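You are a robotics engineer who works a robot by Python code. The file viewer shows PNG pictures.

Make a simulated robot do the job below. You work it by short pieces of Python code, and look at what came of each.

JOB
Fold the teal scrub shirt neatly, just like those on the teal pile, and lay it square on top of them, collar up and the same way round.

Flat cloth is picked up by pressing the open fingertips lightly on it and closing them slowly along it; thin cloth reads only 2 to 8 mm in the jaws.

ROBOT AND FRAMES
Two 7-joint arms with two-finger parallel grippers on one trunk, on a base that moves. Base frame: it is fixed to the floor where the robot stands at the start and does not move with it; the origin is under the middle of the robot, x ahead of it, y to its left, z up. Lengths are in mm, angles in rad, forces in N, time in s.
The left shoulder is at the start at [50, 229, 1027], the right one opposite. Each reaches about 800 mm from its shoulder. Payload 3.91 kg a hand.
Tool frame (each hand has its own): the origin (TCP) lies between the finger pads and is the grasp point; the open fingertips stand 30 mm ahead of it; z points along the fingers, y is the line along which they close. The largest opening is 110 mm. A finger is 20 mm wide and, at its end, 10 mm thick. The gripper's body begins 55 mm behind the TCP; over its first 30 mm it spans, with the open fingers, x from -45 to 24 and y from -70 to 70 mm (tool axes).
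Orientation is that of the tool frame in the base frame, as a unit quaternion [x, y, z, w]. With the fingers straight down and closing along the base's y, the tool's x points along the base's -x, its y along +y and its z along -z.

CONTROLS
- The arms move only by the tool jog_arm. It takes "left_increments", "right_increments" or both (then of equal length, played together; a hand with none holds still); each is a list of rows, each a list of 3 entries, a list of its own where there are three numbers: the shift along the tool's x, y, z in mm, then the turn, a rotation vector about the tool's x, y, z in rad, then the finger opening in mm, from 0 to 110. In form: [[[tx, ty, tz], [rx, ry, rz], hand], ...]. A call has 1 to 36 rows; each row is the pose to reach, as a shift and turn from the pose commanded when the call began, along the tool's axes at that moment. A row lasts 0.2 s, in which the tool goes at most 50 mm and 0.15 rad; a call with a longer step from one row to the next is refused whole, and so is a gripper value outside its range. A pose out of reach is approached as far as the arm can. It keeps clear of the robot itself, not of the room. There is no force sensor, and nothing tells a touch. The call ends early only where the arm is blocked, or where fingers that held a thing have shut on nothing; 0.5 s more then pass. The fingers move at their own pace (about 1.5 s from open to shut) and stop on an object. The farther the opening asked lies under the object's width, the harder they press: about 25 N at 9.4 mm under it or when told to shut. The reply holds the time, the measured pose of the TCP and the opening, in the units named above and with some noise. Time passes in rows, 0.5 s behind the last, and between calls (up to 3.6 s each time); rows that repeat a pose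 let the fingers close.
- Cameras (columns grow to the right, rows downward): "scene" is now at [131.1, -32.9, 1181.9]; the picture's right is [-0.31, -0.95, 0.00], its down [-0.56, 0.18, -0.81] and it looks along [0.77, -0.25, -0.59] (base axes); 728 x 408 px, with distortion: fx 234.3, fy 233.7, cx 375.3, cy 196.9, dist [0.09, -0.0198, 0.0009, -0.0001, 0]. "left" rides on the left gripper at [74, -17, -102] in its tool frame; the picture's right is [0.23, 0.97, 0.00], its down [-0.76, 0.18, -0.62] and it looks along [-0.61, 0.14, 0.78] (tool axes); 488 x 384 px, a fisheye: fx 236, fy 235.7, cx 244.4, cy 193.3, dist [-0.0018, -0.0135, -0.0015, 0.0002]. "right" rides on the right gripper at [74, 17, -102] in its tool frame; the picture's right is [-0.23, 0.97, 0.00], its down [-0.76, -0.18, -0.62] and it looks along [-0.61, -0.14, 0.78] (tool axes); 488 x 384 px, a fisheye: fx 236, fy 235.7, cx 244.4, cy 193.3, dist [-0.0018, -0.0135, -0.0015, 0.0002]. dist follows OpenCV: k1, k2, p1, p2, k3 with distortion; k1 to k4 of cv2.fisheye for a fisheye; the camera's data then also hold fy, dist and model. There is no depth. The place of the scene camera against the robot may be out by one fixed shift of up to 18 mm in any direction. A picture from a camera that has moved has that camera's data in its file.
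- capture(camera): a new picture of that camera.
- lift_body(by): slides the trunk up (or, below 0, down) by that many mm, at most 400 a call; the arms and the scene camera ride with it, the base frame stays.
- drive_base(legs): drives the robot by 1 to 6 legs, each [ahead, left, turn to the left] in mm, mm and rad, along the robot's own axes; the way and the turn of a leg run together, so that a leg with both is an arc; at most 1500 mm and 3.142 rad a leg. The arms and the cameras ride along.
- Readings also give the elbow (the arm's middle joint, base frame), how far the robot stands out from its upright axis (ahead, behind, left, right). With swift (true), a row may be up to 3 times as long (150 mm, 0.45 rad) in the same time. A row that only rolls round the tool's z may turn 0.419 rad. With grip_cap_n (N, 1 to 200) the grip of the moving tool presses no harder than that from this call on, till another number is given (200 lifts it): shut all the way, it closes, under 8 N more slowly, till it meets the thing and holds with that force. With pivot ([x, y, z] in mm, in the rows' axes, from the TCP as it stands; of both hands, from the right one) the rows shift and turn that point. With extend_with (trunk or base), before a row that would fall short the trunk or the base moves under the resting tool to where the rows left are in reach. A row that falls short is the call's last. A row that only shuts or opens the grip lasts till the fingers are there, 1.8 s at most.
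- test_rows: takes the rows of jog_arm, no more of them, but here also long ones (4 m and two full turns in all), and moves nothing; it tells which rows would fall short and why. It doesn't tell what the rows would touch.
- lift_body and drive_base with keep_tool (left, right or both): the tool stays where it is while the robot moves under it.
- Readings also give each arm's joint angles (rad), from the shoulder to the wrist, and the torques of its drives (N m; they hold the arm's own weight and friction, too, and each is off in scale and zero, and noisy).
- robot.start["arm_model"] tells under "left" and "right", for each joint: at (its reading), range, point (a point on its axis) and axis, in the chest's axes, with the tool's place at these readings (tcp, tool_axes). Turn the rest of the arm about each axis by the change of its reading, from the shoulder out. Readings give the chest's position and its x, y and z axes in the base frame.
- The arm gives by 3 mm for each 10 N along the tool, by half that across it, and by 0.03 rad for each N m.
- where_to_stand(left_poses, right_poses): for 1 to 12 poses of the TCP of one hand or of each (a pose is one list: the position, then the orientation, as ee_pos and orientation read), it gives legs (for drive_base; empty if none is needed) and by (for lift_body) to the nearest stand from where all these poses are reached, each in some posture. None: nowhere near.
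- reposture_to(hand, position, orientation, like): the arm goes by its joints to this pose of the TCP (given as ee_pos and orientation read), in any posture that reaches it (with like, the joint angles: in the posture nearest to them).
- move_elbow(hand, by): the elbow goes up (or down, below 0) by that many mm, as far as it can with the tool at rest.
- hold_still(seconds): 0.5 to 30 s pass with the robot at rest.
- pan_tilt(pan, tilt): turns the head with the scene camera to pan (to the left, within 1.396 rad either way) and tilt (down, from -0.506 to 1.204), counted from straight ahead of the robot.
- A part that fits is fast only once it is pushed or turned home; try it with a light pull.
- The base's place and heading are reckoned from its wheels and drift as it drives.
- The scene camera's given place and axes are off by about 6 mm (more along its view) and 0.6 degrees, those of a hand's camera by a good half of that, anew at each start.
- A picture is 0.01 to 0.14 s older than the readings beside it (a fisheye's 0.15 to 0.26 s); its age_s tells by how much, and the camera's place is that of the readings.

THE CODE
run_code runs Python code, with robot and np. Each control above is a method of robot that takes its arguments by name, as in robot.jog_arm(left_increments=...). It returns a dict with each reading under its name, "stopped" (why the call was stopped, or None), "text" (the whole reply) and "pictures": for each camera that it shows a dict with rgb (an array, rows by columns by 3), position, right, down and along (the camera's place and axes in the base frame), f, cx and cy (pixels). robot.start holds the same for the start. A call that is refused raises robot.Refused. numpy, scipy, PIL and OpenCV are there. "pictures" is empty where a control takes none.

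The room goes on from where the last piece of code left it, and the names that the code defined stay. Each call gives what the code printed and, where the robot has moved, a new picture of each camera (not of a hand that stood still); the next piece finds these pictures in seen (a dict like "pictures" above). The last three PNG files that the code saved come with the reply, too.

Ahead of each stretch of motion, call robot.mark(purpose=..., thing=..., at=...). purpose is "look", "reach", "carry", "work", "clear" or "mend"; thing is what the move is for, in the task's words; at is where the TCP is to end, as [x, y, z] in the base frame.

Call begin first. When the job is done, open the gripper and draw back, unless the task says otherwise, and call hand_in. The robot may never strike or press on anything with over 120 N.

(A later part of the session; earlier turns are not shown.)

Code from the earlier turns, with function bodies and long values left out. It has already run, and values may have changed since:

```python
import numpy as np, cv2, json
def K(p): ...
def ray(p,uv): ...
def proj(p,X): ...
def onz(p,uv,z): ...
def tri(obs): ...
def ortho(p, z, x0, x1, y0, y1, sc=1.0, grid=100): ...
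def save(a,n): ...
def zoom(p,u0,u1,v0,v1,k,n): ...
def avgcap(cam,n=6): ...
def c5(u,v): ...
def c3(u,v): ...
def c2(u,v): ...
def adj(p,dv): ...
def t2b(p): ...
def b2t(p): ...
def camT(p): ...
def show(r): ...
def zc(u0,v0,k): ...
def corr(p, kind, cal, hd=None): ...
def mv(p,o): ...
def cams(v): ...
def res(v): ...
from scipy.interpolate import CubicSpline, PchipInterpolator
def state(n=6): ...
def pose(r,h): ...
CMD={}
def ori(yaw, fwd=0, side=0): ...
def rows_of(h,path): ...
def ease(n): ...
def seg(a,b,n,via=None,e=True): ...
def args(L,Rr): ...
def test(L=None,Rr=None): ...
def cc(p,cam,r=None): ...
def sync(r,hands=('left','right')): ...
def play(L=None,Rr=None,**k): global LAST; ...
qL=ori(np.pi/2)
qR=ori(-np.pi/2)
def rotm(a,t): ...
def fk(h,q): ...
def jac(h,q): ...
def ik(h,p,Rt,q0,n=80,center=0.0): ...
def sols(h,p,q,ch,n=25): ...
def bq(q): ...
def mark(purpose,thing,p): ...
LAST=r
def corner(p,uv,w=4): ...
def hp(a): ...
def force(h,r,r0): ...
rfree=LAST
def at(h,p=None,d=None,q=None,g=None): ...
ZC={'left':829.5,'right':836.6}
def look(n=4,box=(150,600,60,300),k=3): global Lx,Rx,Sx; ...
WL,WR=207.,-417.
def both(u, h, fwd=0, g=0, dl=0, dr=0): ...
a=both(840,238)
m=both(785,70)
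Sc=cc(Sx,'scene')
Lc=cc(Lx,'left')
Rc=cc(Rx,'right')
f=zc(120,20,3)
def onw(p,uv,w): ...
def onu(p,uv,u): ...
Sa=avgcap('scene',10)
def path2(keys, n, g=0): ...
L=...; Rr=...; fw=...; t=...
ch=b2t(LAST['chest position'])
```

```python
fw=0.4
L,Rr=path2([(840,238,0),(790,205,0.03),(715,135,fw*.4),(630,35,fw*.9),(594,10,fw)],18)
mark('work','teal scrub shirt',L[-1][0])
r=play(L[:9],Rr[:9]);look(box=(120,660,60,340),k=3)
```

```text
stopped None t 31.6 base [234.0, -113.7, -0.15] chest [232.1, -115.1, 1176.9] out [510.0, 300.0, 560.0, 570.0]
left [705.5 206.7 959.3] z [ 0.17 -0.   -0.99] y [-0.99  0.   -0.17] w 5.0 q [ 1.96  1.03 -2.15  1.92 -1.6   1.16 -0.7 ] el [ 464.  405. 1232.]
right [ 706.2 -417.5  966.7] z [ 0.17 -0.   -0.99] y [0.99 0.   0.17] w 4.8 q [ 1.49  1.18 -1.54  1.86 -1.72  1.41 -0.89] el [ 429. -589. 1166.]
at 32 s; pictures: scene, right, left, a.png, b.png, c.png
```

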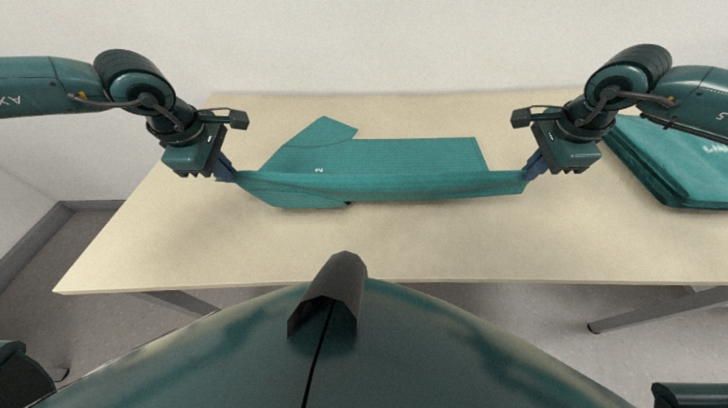

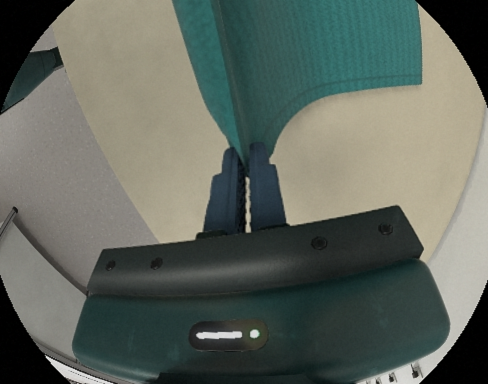

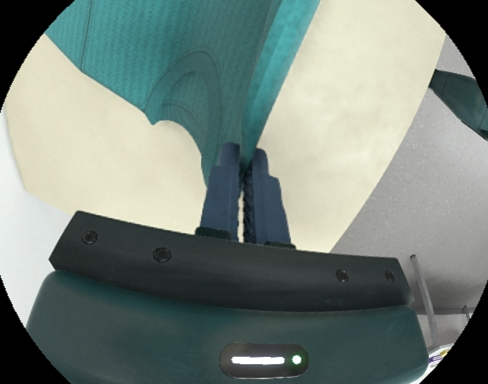

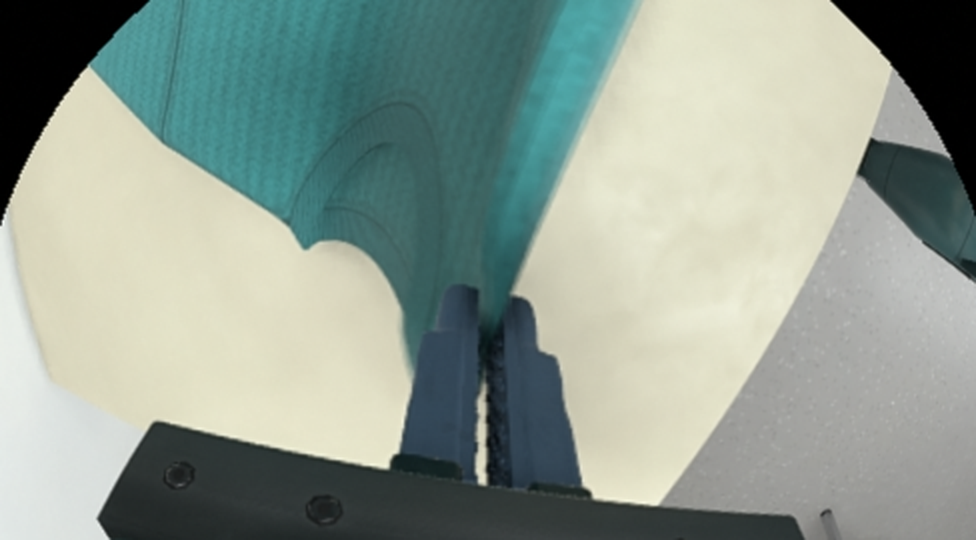

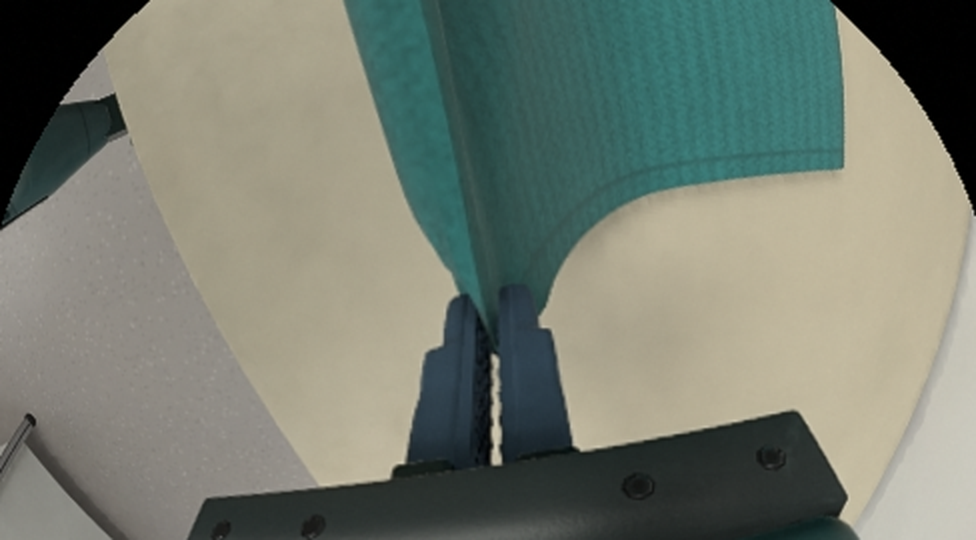

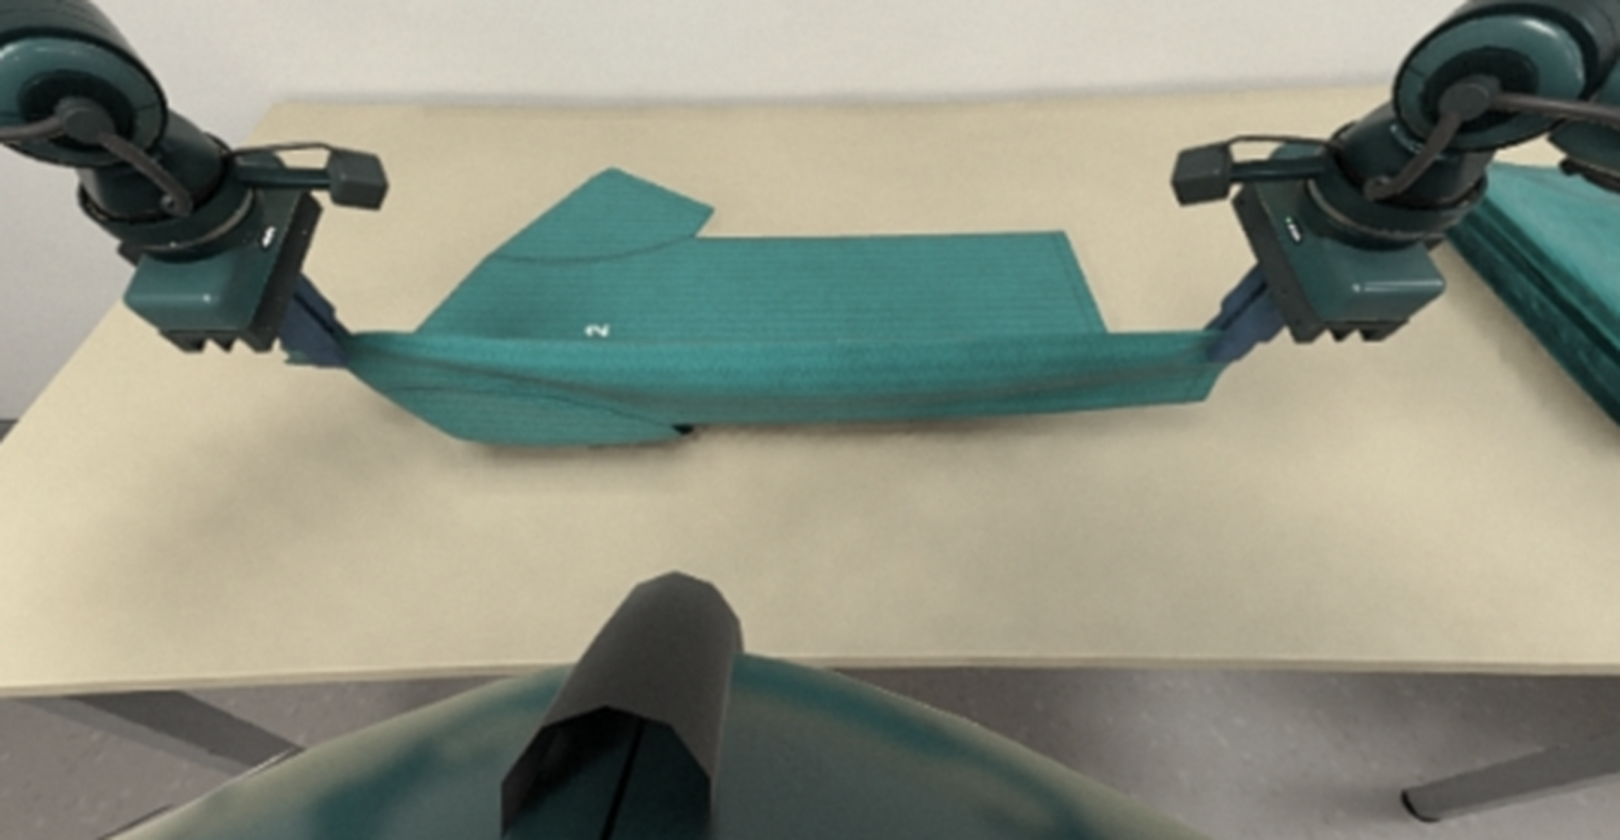

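```python
c=CMD['left'];tip=c[0]+c[1].apply([0,0,30]);u0,h0=tip[0],tip[2]-(ZC['left']-30);f0=np.arcsin(c[1].apply([0,0,1])[0]);print(u0,h0,f0)
L,Rr=path2([(u0,h0,f0),(676,78,0.26),(634,30,0.36),(592,10,0.4)],10)
t=test(L,Rr)
if 'every row' in t['text']:
    mark('work','teal scrub shirt',L[-1][0]);r=play(L,Rr);look(box=(100,680,90,340),k=3)
```

```text
710.721518292821 130.42267278983672 0.1688747330309792
every row is in reach
stopped None t 34.8 base [234.1, -113.6, -0.15] chest [232.0, -115.0, 1178.1] out [360.0, 300.0, 590.0, 600.0]
left [579.6 207.  837.4] z [ 0.39 -0.   -0.92] y [-0.92  0.   -0.39] w 5.0 q [ 1.43  1.33 -2.15  2.35 -2.57  1.   -0.18] el [ 388.  445. 1155.]
right [ 579.9 -417.6  844.8] z [ 0.38 -0.   -0.92] y [0.92 0.   0.38] w 4.6 q [ 1.1   1.5  -1.75  2.3  -2.45  0.92 -0.46] el [ 329. -618. 1156.]
at 35 s; pictures: scene, right, left, a.png, b.png, c.png
```

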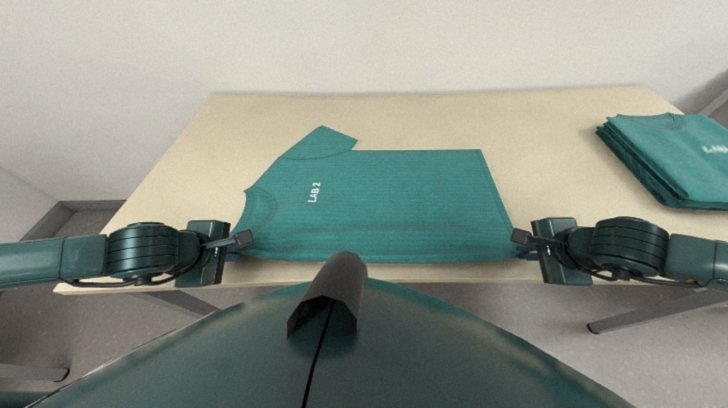

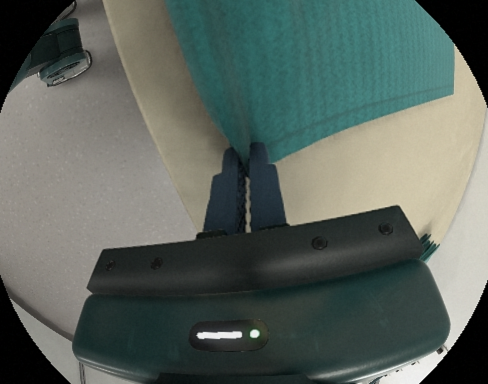

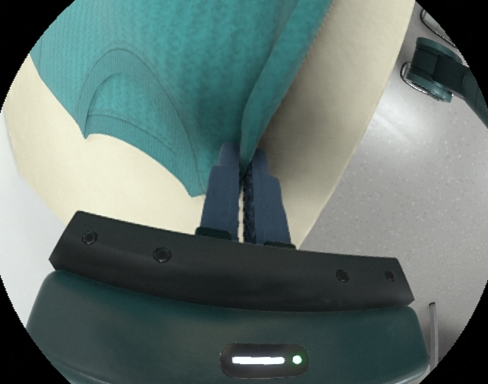

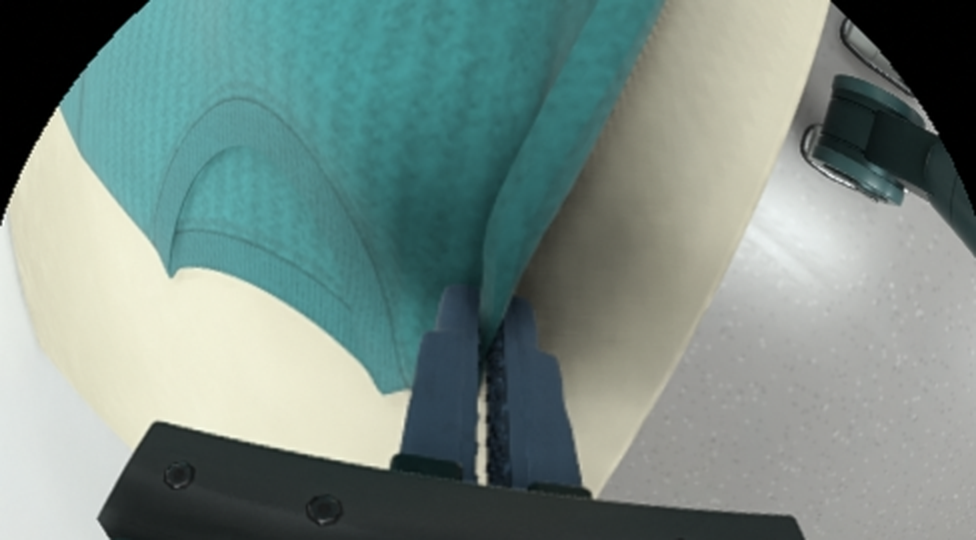

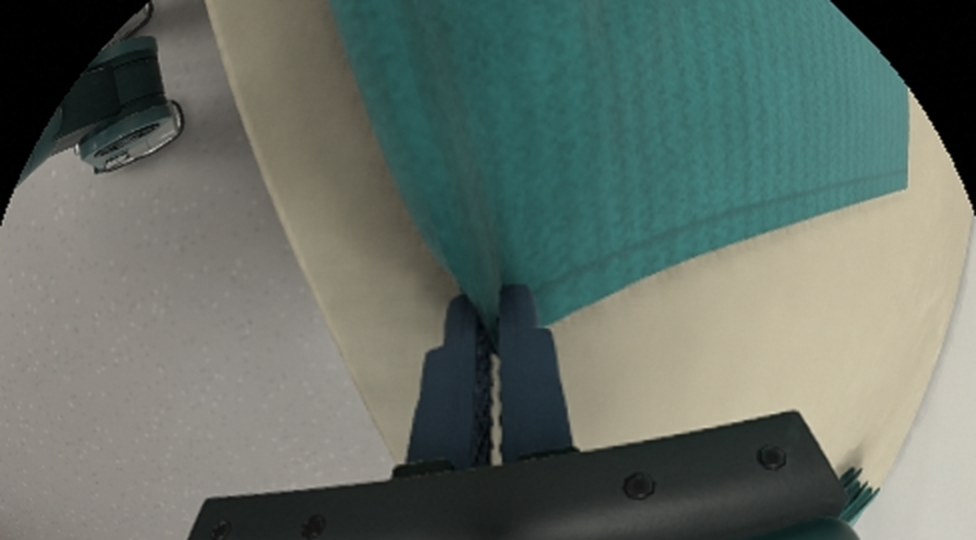

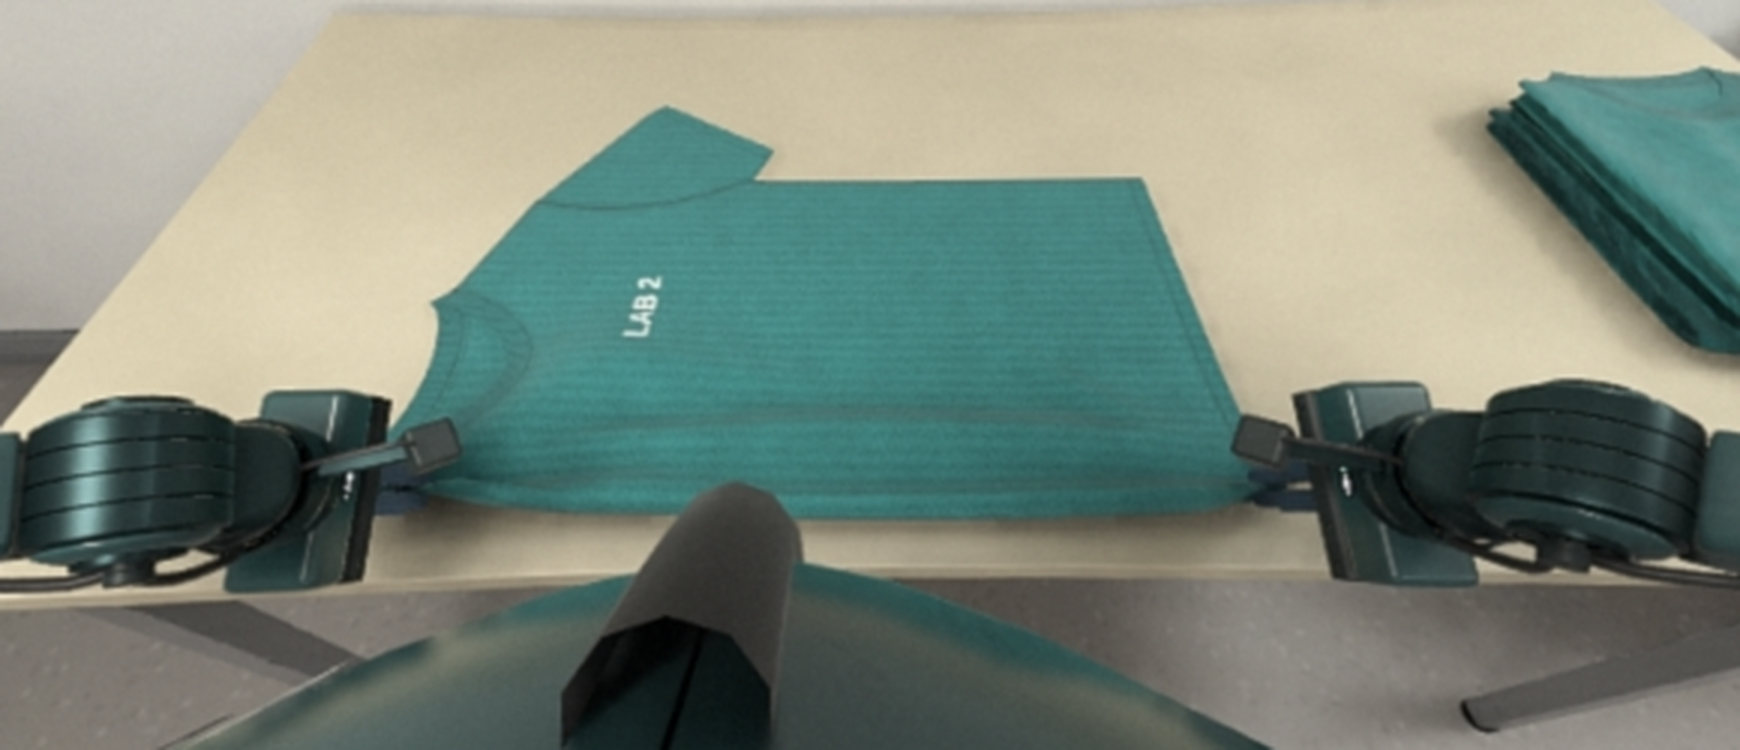

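```python
Sc=cc(Sx,'scene');Lc=cc(Lx,'left');Rc=cc(Rx,'right');f=zc(100,90,3)
print(onz(Sc,[f(1142,178),f(753,181),f(432,302),f(538,202),f(666,106)],800).round())
print(onz(Rc,[907/2-.5,188/2-.5],800),onz(Lc,[172/2-.5,278/2-.5],800),onz(Lc,[385/2-.5,394/2-.5],802))
uf=838
k0=[CMD['left'],CMD['right']]
k1=both(592,14,0.4,g=28)
k2=both(586,34,0.38,g=32,dl=35,dr=30)
k3=both(690,85,0.2,g=55,dl=30,dr=25)
k4=both(uf,45,0,g=68,dl=-2,dr=-2)
P=[]
for i in(0,1):
    P.append([k1[i],k1[i]]+seg(k1[i],k2[i],3)+seg(k2[i],k4[i],9,via=[k3[i][0]]))
t=test(*P)
if 'every row' in t['text']:
    mark('clear','teal scrub shirt',k2[0][0]);r=play(P[0][:5],P[1][:5])
    mark('reach','teal scrub shirt',k4[0][0]);r=play(P[0][5:],P[1][5:]);look(box=(140,620,90,310),k=3)
```

```text
[[ 944. -433.  800.]
 [ 948.  -17.  800.]
 [ 782.  267.  800.]
 [ 916.  204.  800.]
 [1081.   93.  800.]]
[[ 948.128 -438.488  800.   ]] [[780.437 264.645 800.   ]] [[626.192 267.182 802.   ]]
every row is in reach
stopped None t 36.7 base [234.1, -113.7, -0.15] chest [231.9, -115.1, 1178.1] out [360.0, 300.0, 600.0, 600.0]
left [574.7 242.1 861.4] z [ 0.37 -0.   -0.93] y [-0.93  0.   -0.37] w 31.8 q [ 1.5   1.51 -2.11  2.37 -2.42  0.97 -0.42] el [ 336.  456. 1165.]
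right [ 575.1 -448.2  868.8] z [ 0.37  0.   -0.93] y [ 0.93 -0.    0.37] w 32.5 q [ 1.14  1.62 -1.7   2.3  -2.28  0.9  -0.64] el [ 295. -620. 1174.]
stopped None t 39.2 base [234.0, -113.6, -0.15] chest [231.9, -115.0, 1177.6] out [650.0, 300.0, 450.0, 450.0]
left [838.1 204.7 873.4] z [-0. -0. -1.] y [-1.  0.  0.] w 68.8 q [ 1.51  0.58 -1.88  0.99 -1.42  1.25 -1.17] el [ 568.  300. 1154.]
right [ 838.1 -415.6  881.6] z [-0.  0. -1.] y [ 1.  0. -0.] w 68.5 q [ 1.36  0.63 -1.54  0.92 -1.65  1.4  -1.3 ] el [ 549. -479. 1124.]
at 39 s; pictures: scene, right, left, a.png, b.png, c.png
```

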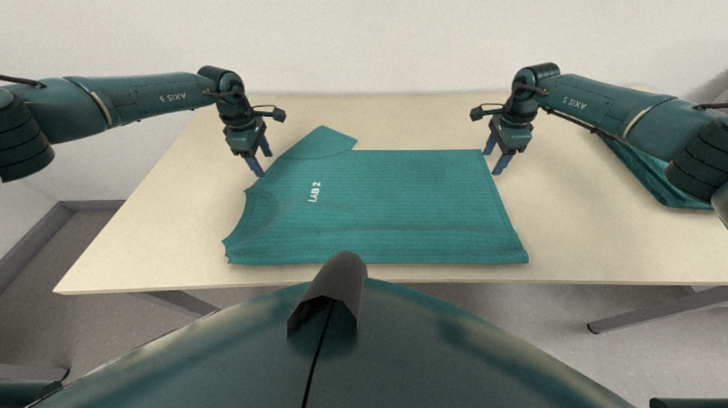

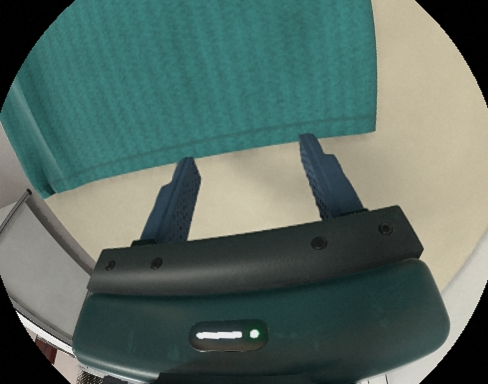

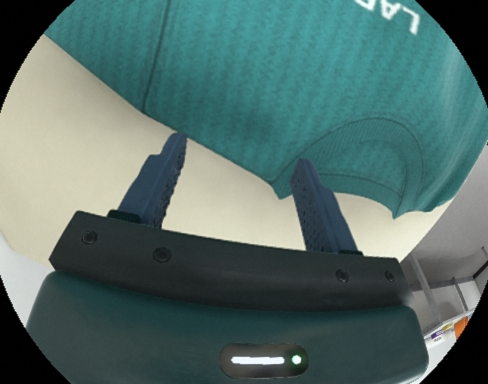

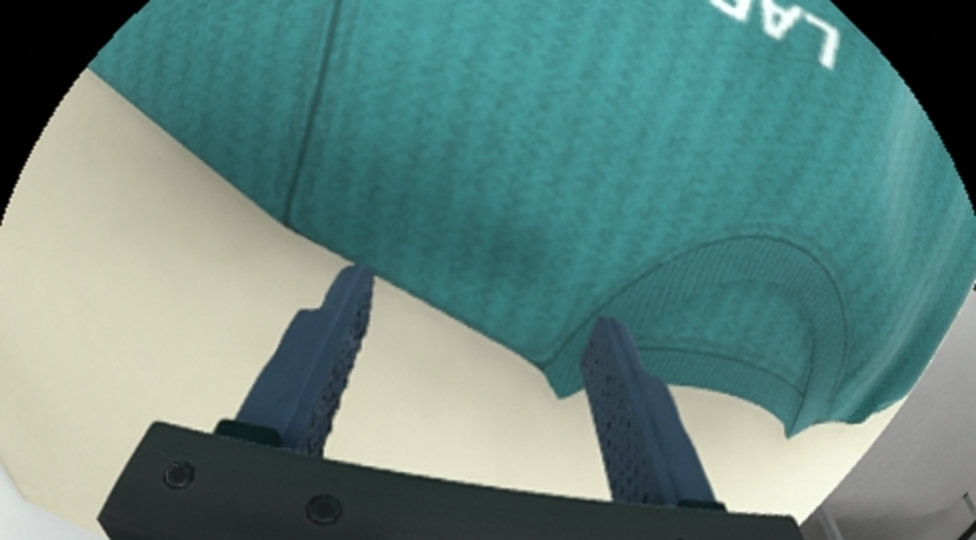

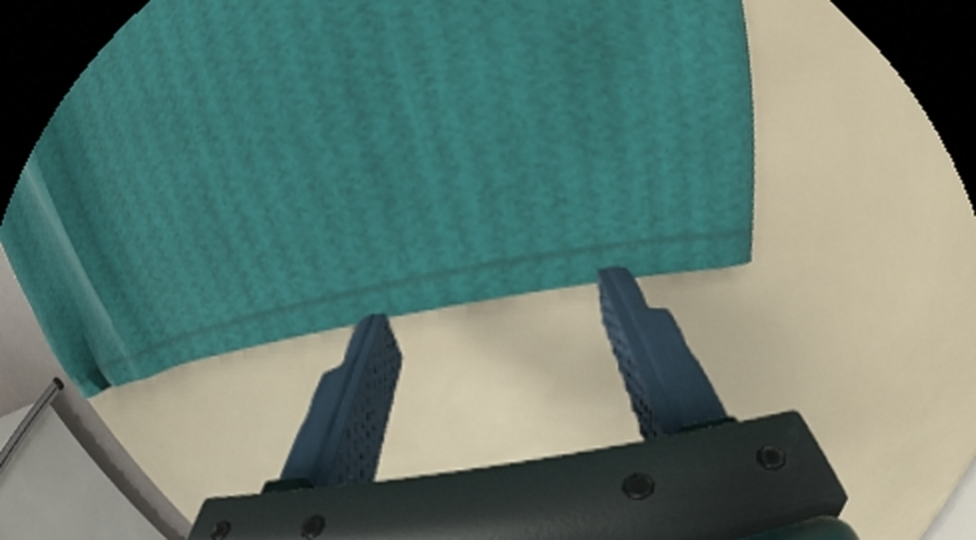

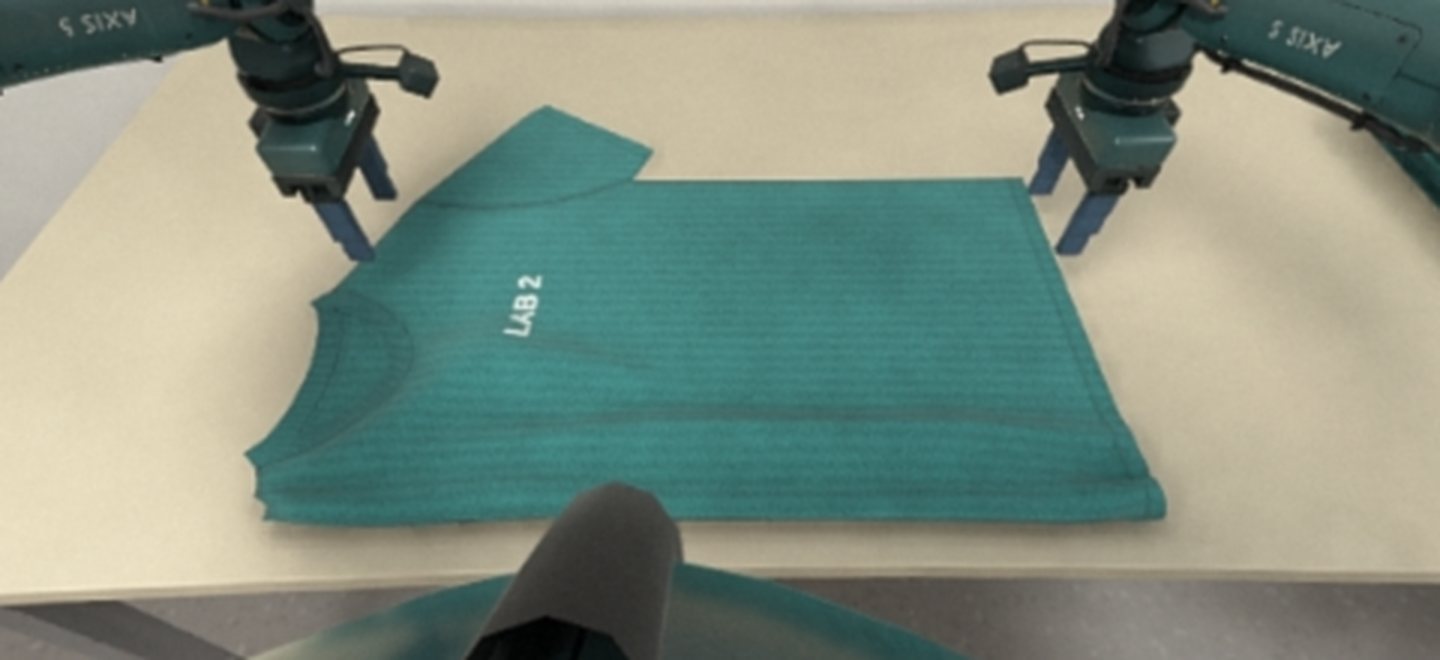

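```python
Sx=avgcap('scene',20)
Sc=cc(Sx,'scene');Lc=cc(Lx,'left');Rc=cc(Rx,'right')
def enh(a,lo=None,hi=None):
    g=a.astype(np.float32);m=(g[...,1]-g[...,0])>25
    y=cv2.GaussianBlur(g[...,0],(0,0),2);l,h_=np.percentile(y[m],[0.5,99.5])
    return cv2.cvtColor(np.clip((y-l)/(h_-l)*255,0,255).astype(np.uint8),cv2.COLOR_GRAY2RGB)
save(ortho(Sc,803,520,1120,-480,320,1.7,50),'a.png');save(enh(ortho(Sc,803,520,1120,-480,320,1.7,0)),'b.png')
save(np.hstack([ortho(Lc,800,540,1000,120,300,2.2,20),ortho(Rc,803,540,1000,-480,-300,2.2,20)]),'c.png')
```

```text
at 39 s; pictures: a.png, b.png, c.png
```

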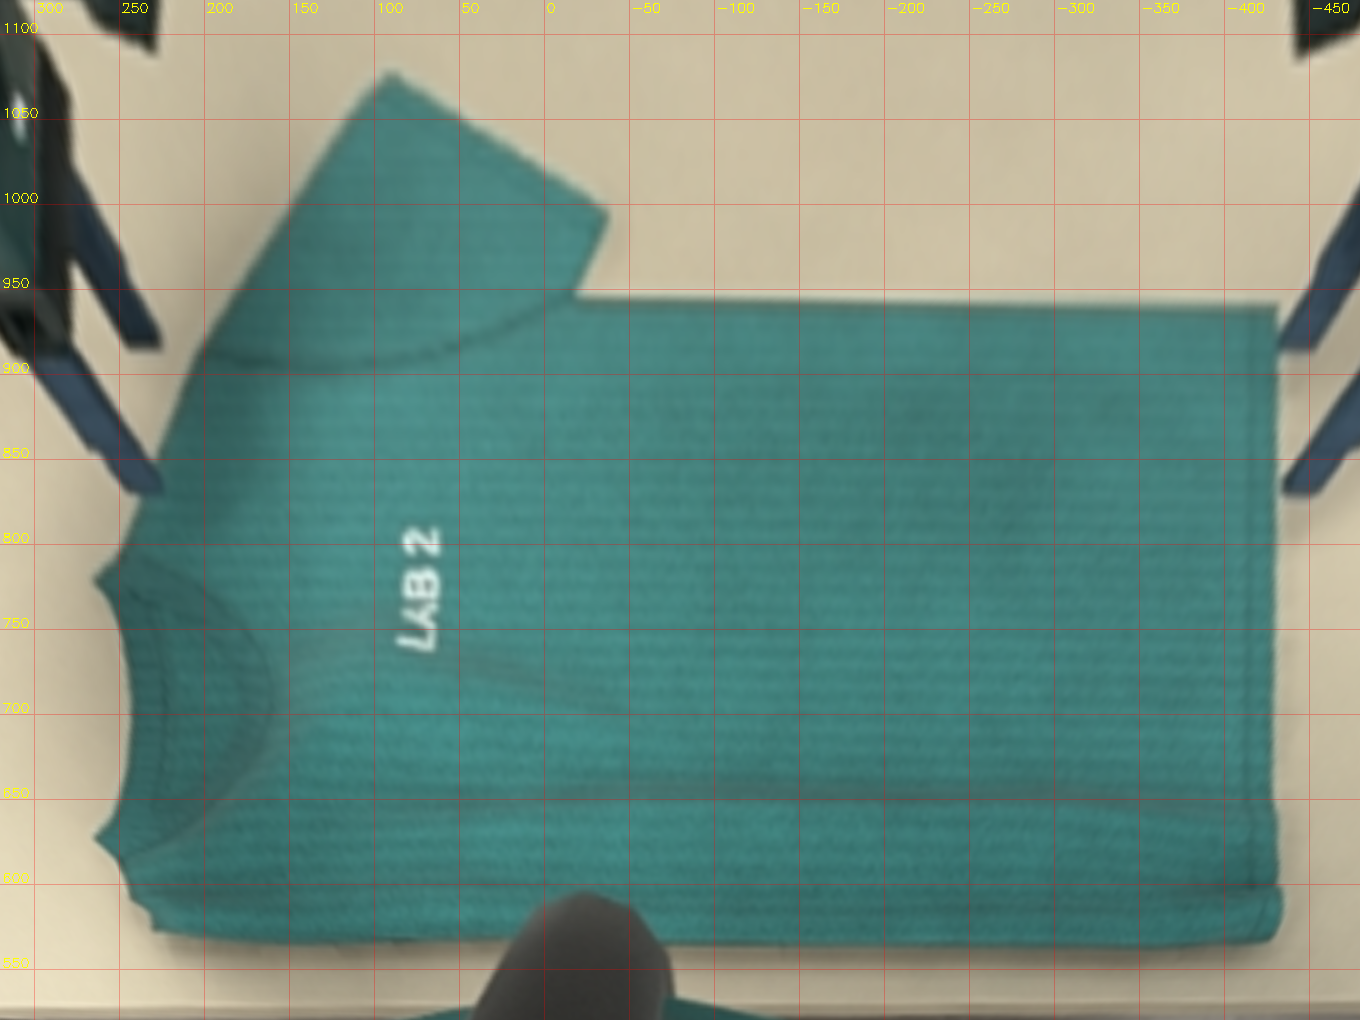

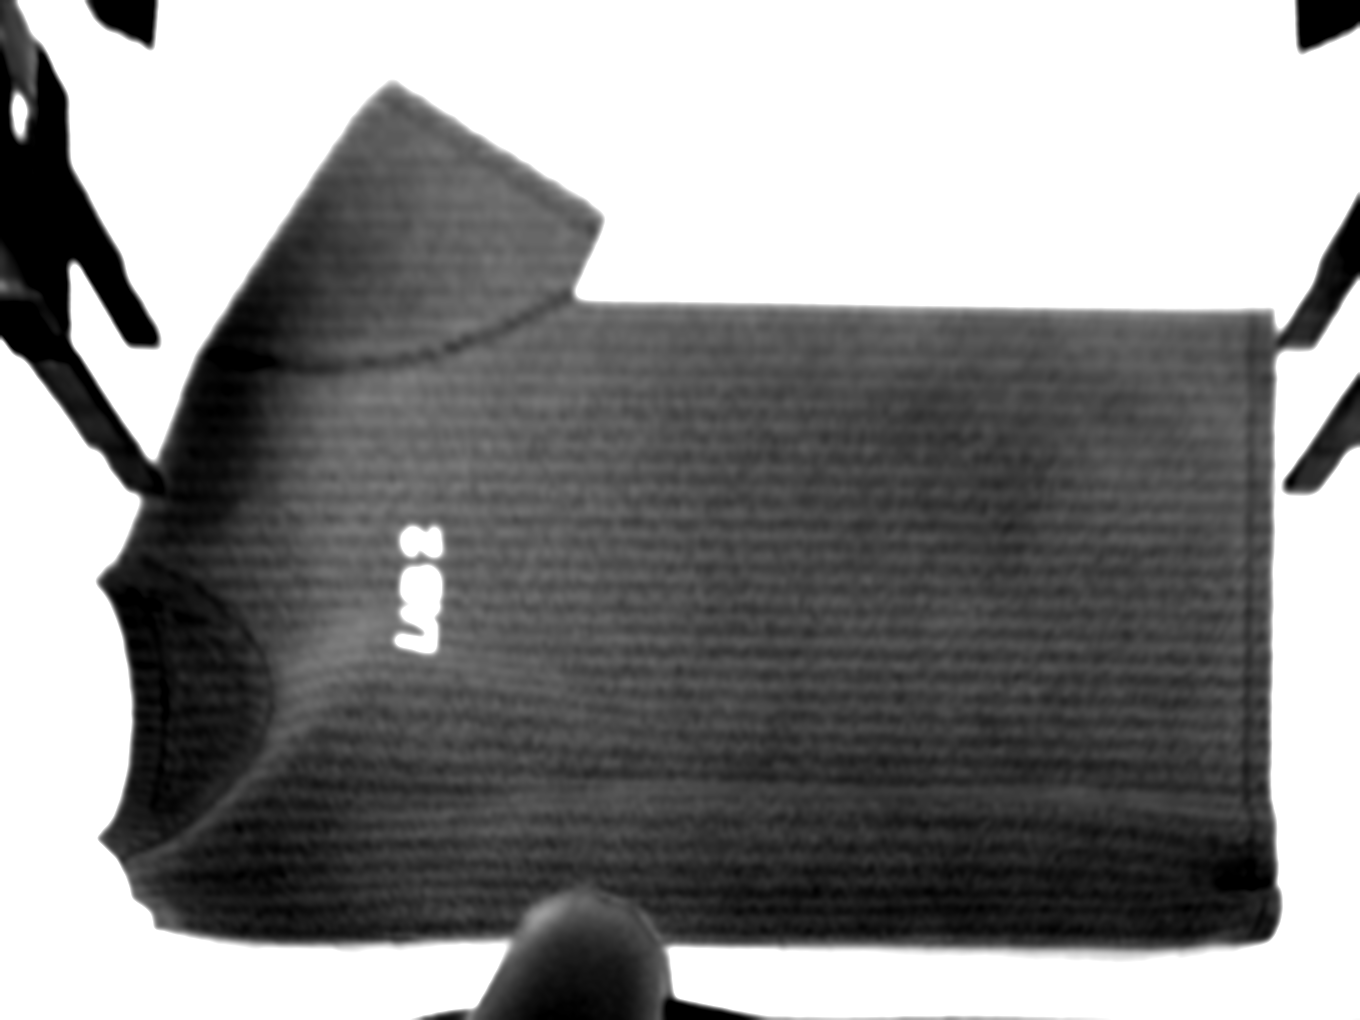

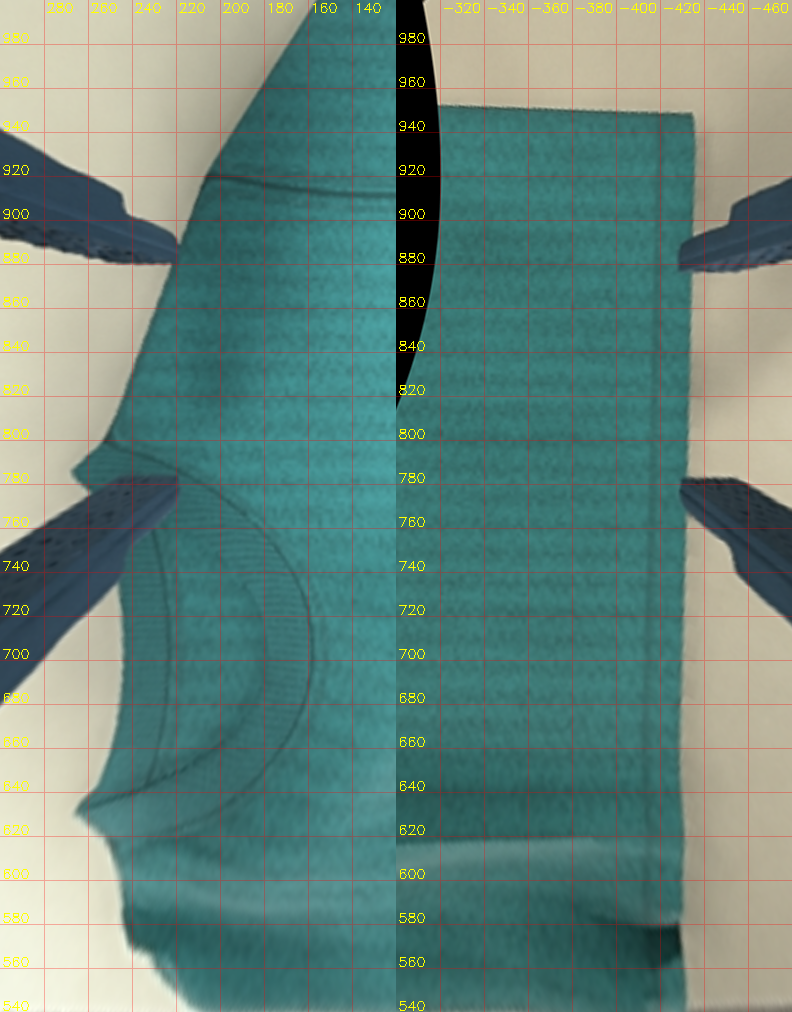

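```python
rfree=LAST
L=seg(CMD['left'],[np.array([840.5,205,825.]),qL,68],5);Rr=seg(CMD['right'],[np.array([834.5,-415,832.]),qR,68],5)
mark('reach','teal scrub shirt',L[-1][0])
r=play(L,Rr)
for h in('left','right'): print(force(h,r,rfree),r[h+'_joint torques'])
```

```text
stopped None t 40.8 base [234.0, -113.6, -0.15] chest [230.4, -114.7, 1177.6] out [650.0, 300.0, 430.0, 440.0]
left [840.2 205.6 829.2] z [ 0.   -0.01 -1.  ] y [-1.  0. -0.] w 67.8 q [ 1.41  0.52 -1.88  0.88 -1.42  1.18 -1.22] el [ 573.  285. 1128.]
right [ 834.6 -415.6  837. ] z [ 0.  0. -1.] y [1. 0. 0.] w 67.6 q [ 1.29  0.6  -1.54  0.85 -1.66  1.32 -1.32] el [ 550. -469. 1103.]
[-1.4 -0.   9.9] [12.65, -0.6, 2.65, -0.2, -0.07, -0.13, 0.03]
[-0.9  0.1  8. ] [9.93, 1.06, 2.27, 0.13, -0.05, -0.16, 0.04]
at 41 s; pictures: scene, right, left
```

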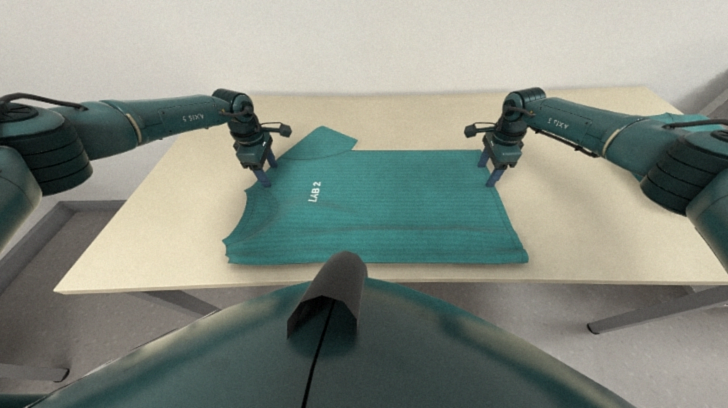

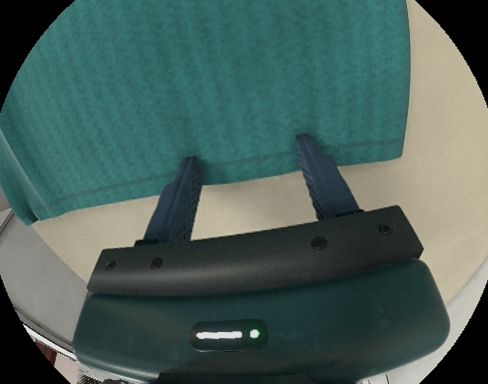

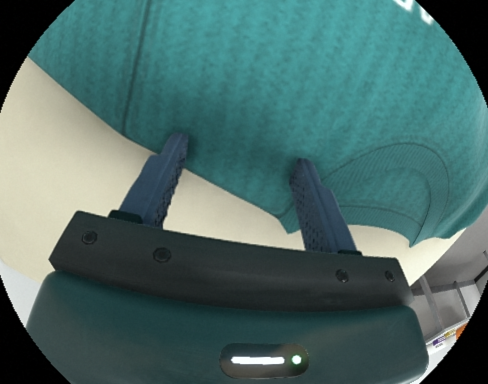

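```python
gs=[63,58,53,48,43,38,33,28,23,18,13,6,0,0]
def closing(h,dirv,g0,gs,gend=5): return [at(h,d=np.array(dirv)*(g0-max(g,gend))/2,g=g) for g in gs]
L=closing('left',[-1,0,0],68,gs);Rr=closing('right',[-1,0,0],68,gs)
mark('work','teal scrub shirt',L[-1][0])
r=play(L,Rr);look(box=(140,620,90,310),k=3)
```

```text
stopped None t 48.5 base [234.1, -113.6, -0.15] chest [230.9, -114.7, 1177.6] out [620.0, 300.0, 470.0, 480.0]
left [810.4 204.2 829.1] z [ 0.   -0.01 -1.  ] y [-1.    0.01 -0.  ] w 7.5 q [ 1.44  0.64 -1.9   1.11 -1.48  1.15 -1.1 ] el [ 557.  315. 1137.]
right [ 804.7 -415.2  837.2] z [ 0.01  0.   -1.  ] y [1.   0.   0.01] w 6.8 q [ 1.28  0.72 -1.56  1.09 -1.69  1.31 -1.2 ] el [ 528. -502. 1106.]
at 49 s; pictures: scene, right, left, a.png, b.png, c.png
```

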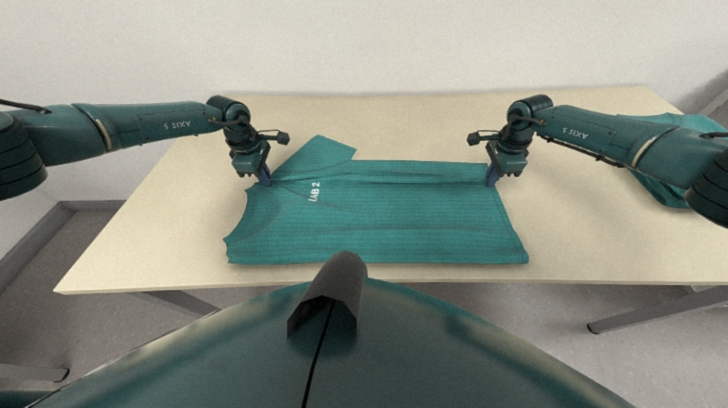

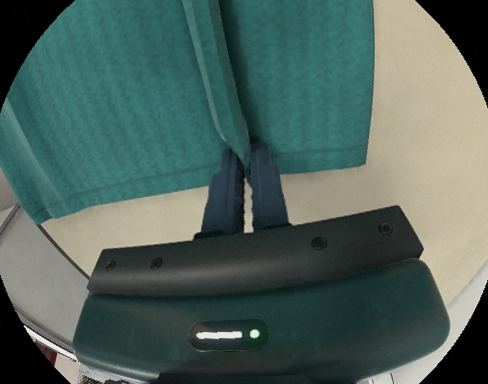

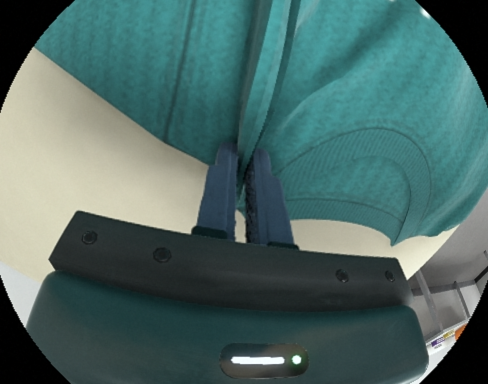

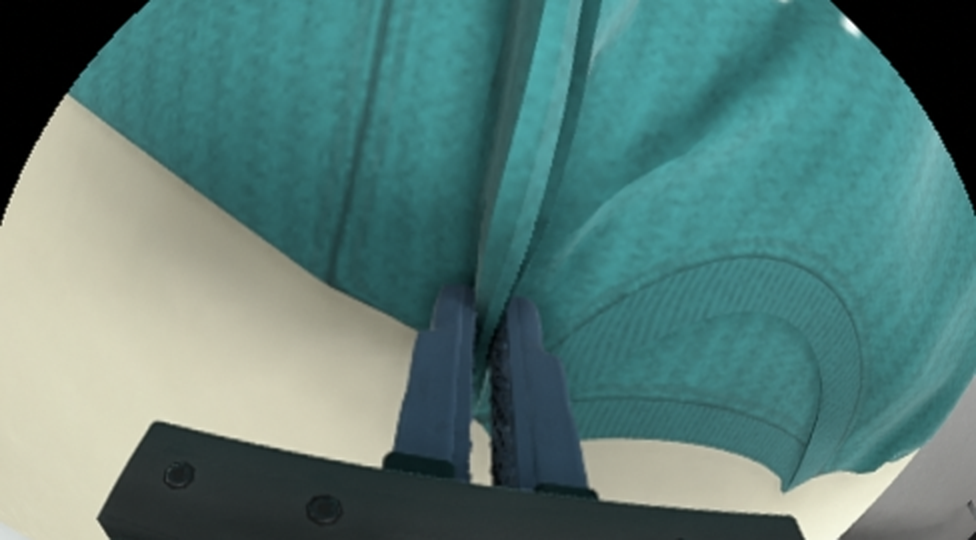

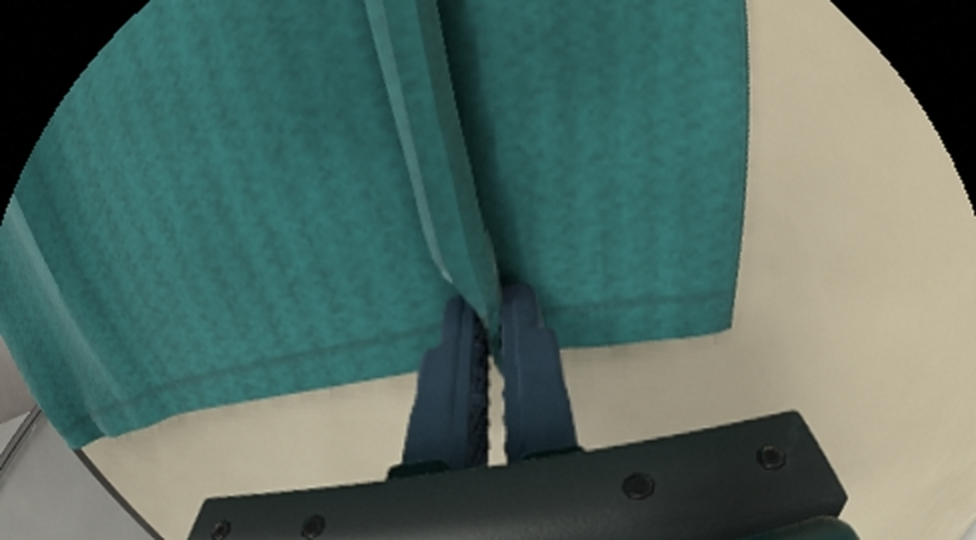

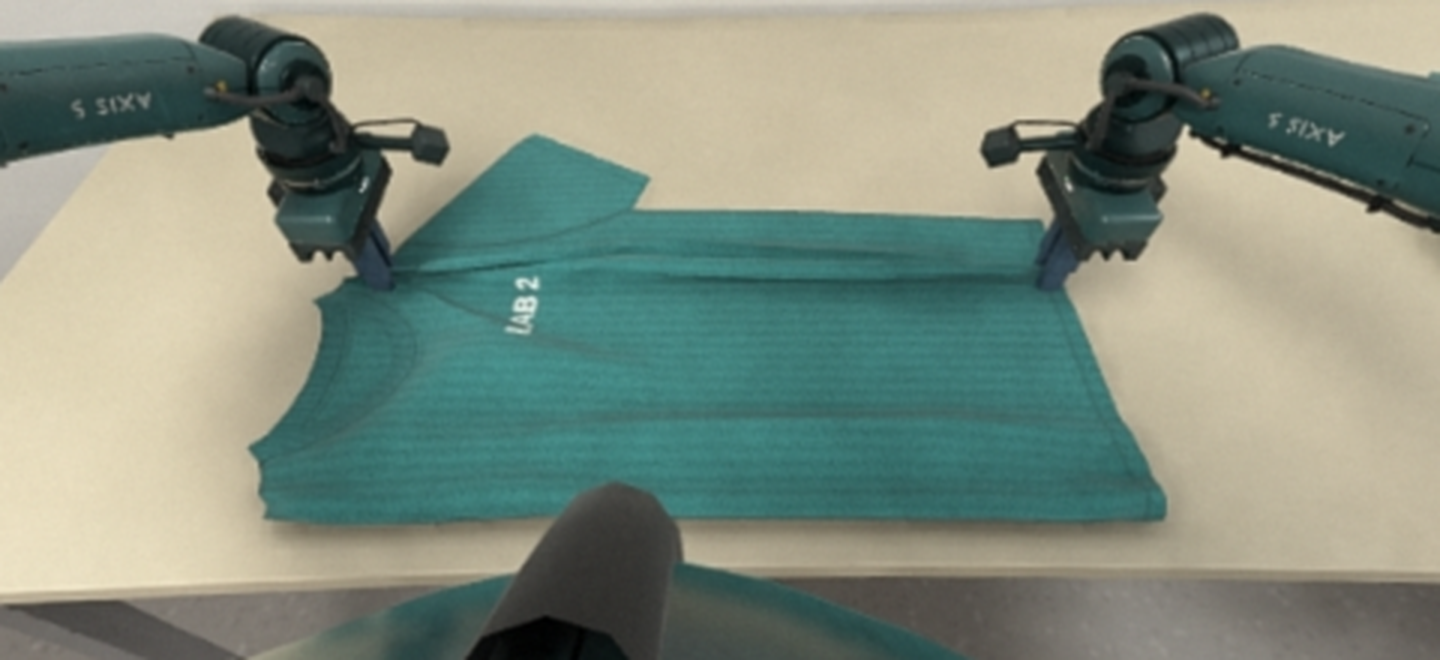

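```python
print(CMD['left'][0],CMD['right'][0],LAST['time'])
DU=3.
def both(u,h,fwd=0,g=0,dl=0,dr=0):
    out=[]
    for hand,w,yaw,du in(('left',WL+dl,np.pi/2,DU),('right',WR-dr,-np.pi/2,-DU)):
        q=ori(yaw,fwd);tip=np.array([u+du,w,ZC[hand]-30+h]);out.append([tip-q.apply([0,0,30]),q,g])
    return out
up=[(806,-4,0),(780,55,0),(689,150,0),(628,206,0),(562,234,0)]
L,Rr=path2(up,16)
for fw in(-0.3,-0.25,-0.2,-0.1):
    L2,R2_=path2([(562,234,0),(612,205,0),(688,130,fw*.3),(722,78,fw*.6),(764,30,fw*.9),(806,12,fw)],18)
    print(fw);t=test(L+L2,Rr+R2_)
    if 'every row' in t['text']:break
```

```text
[809. 205. 825.] [ 803. -415.  832.] 48.5
-0.3
every row is in reach
at 49 s; pictures: scene
```

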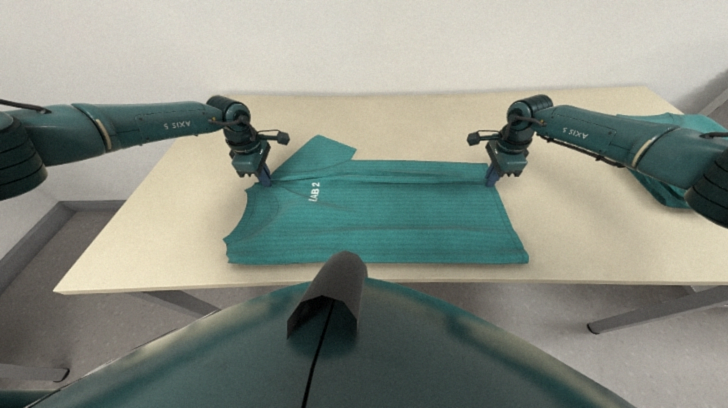

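```python
mark('work','teal scrub shirt',L[-1][0])
r=play(L,Rr);look(box=(100,660,110,350),k=3)
```

```text
stopped None t 52.2 base [234.1, -113.6, -0.15] chest [231.9, -115.1, 1177.0] out [370.0, 300.0, 590.0, 600.0]
left [ 564.9  207.  1063. ] z [-0. -0. -1.] y [-1.  0.  0.] w 7.3 q [ 2.04  1.33 -1.78  2.31 -1.32  1.68 -0.59] el [ 385.  444. 1215.]
right [ 559.3 -417.  1070.9] z [ 0. -0. -1.] y [1. 0. 0.] w 6.5 q [ 1.66  1.46 -1.34  2.26 -1.36  1.81 -0.75] el [ 346. -615. 1187.]
at 53 s; pictures: scene, right, left, a.png, b.png, c.png
```

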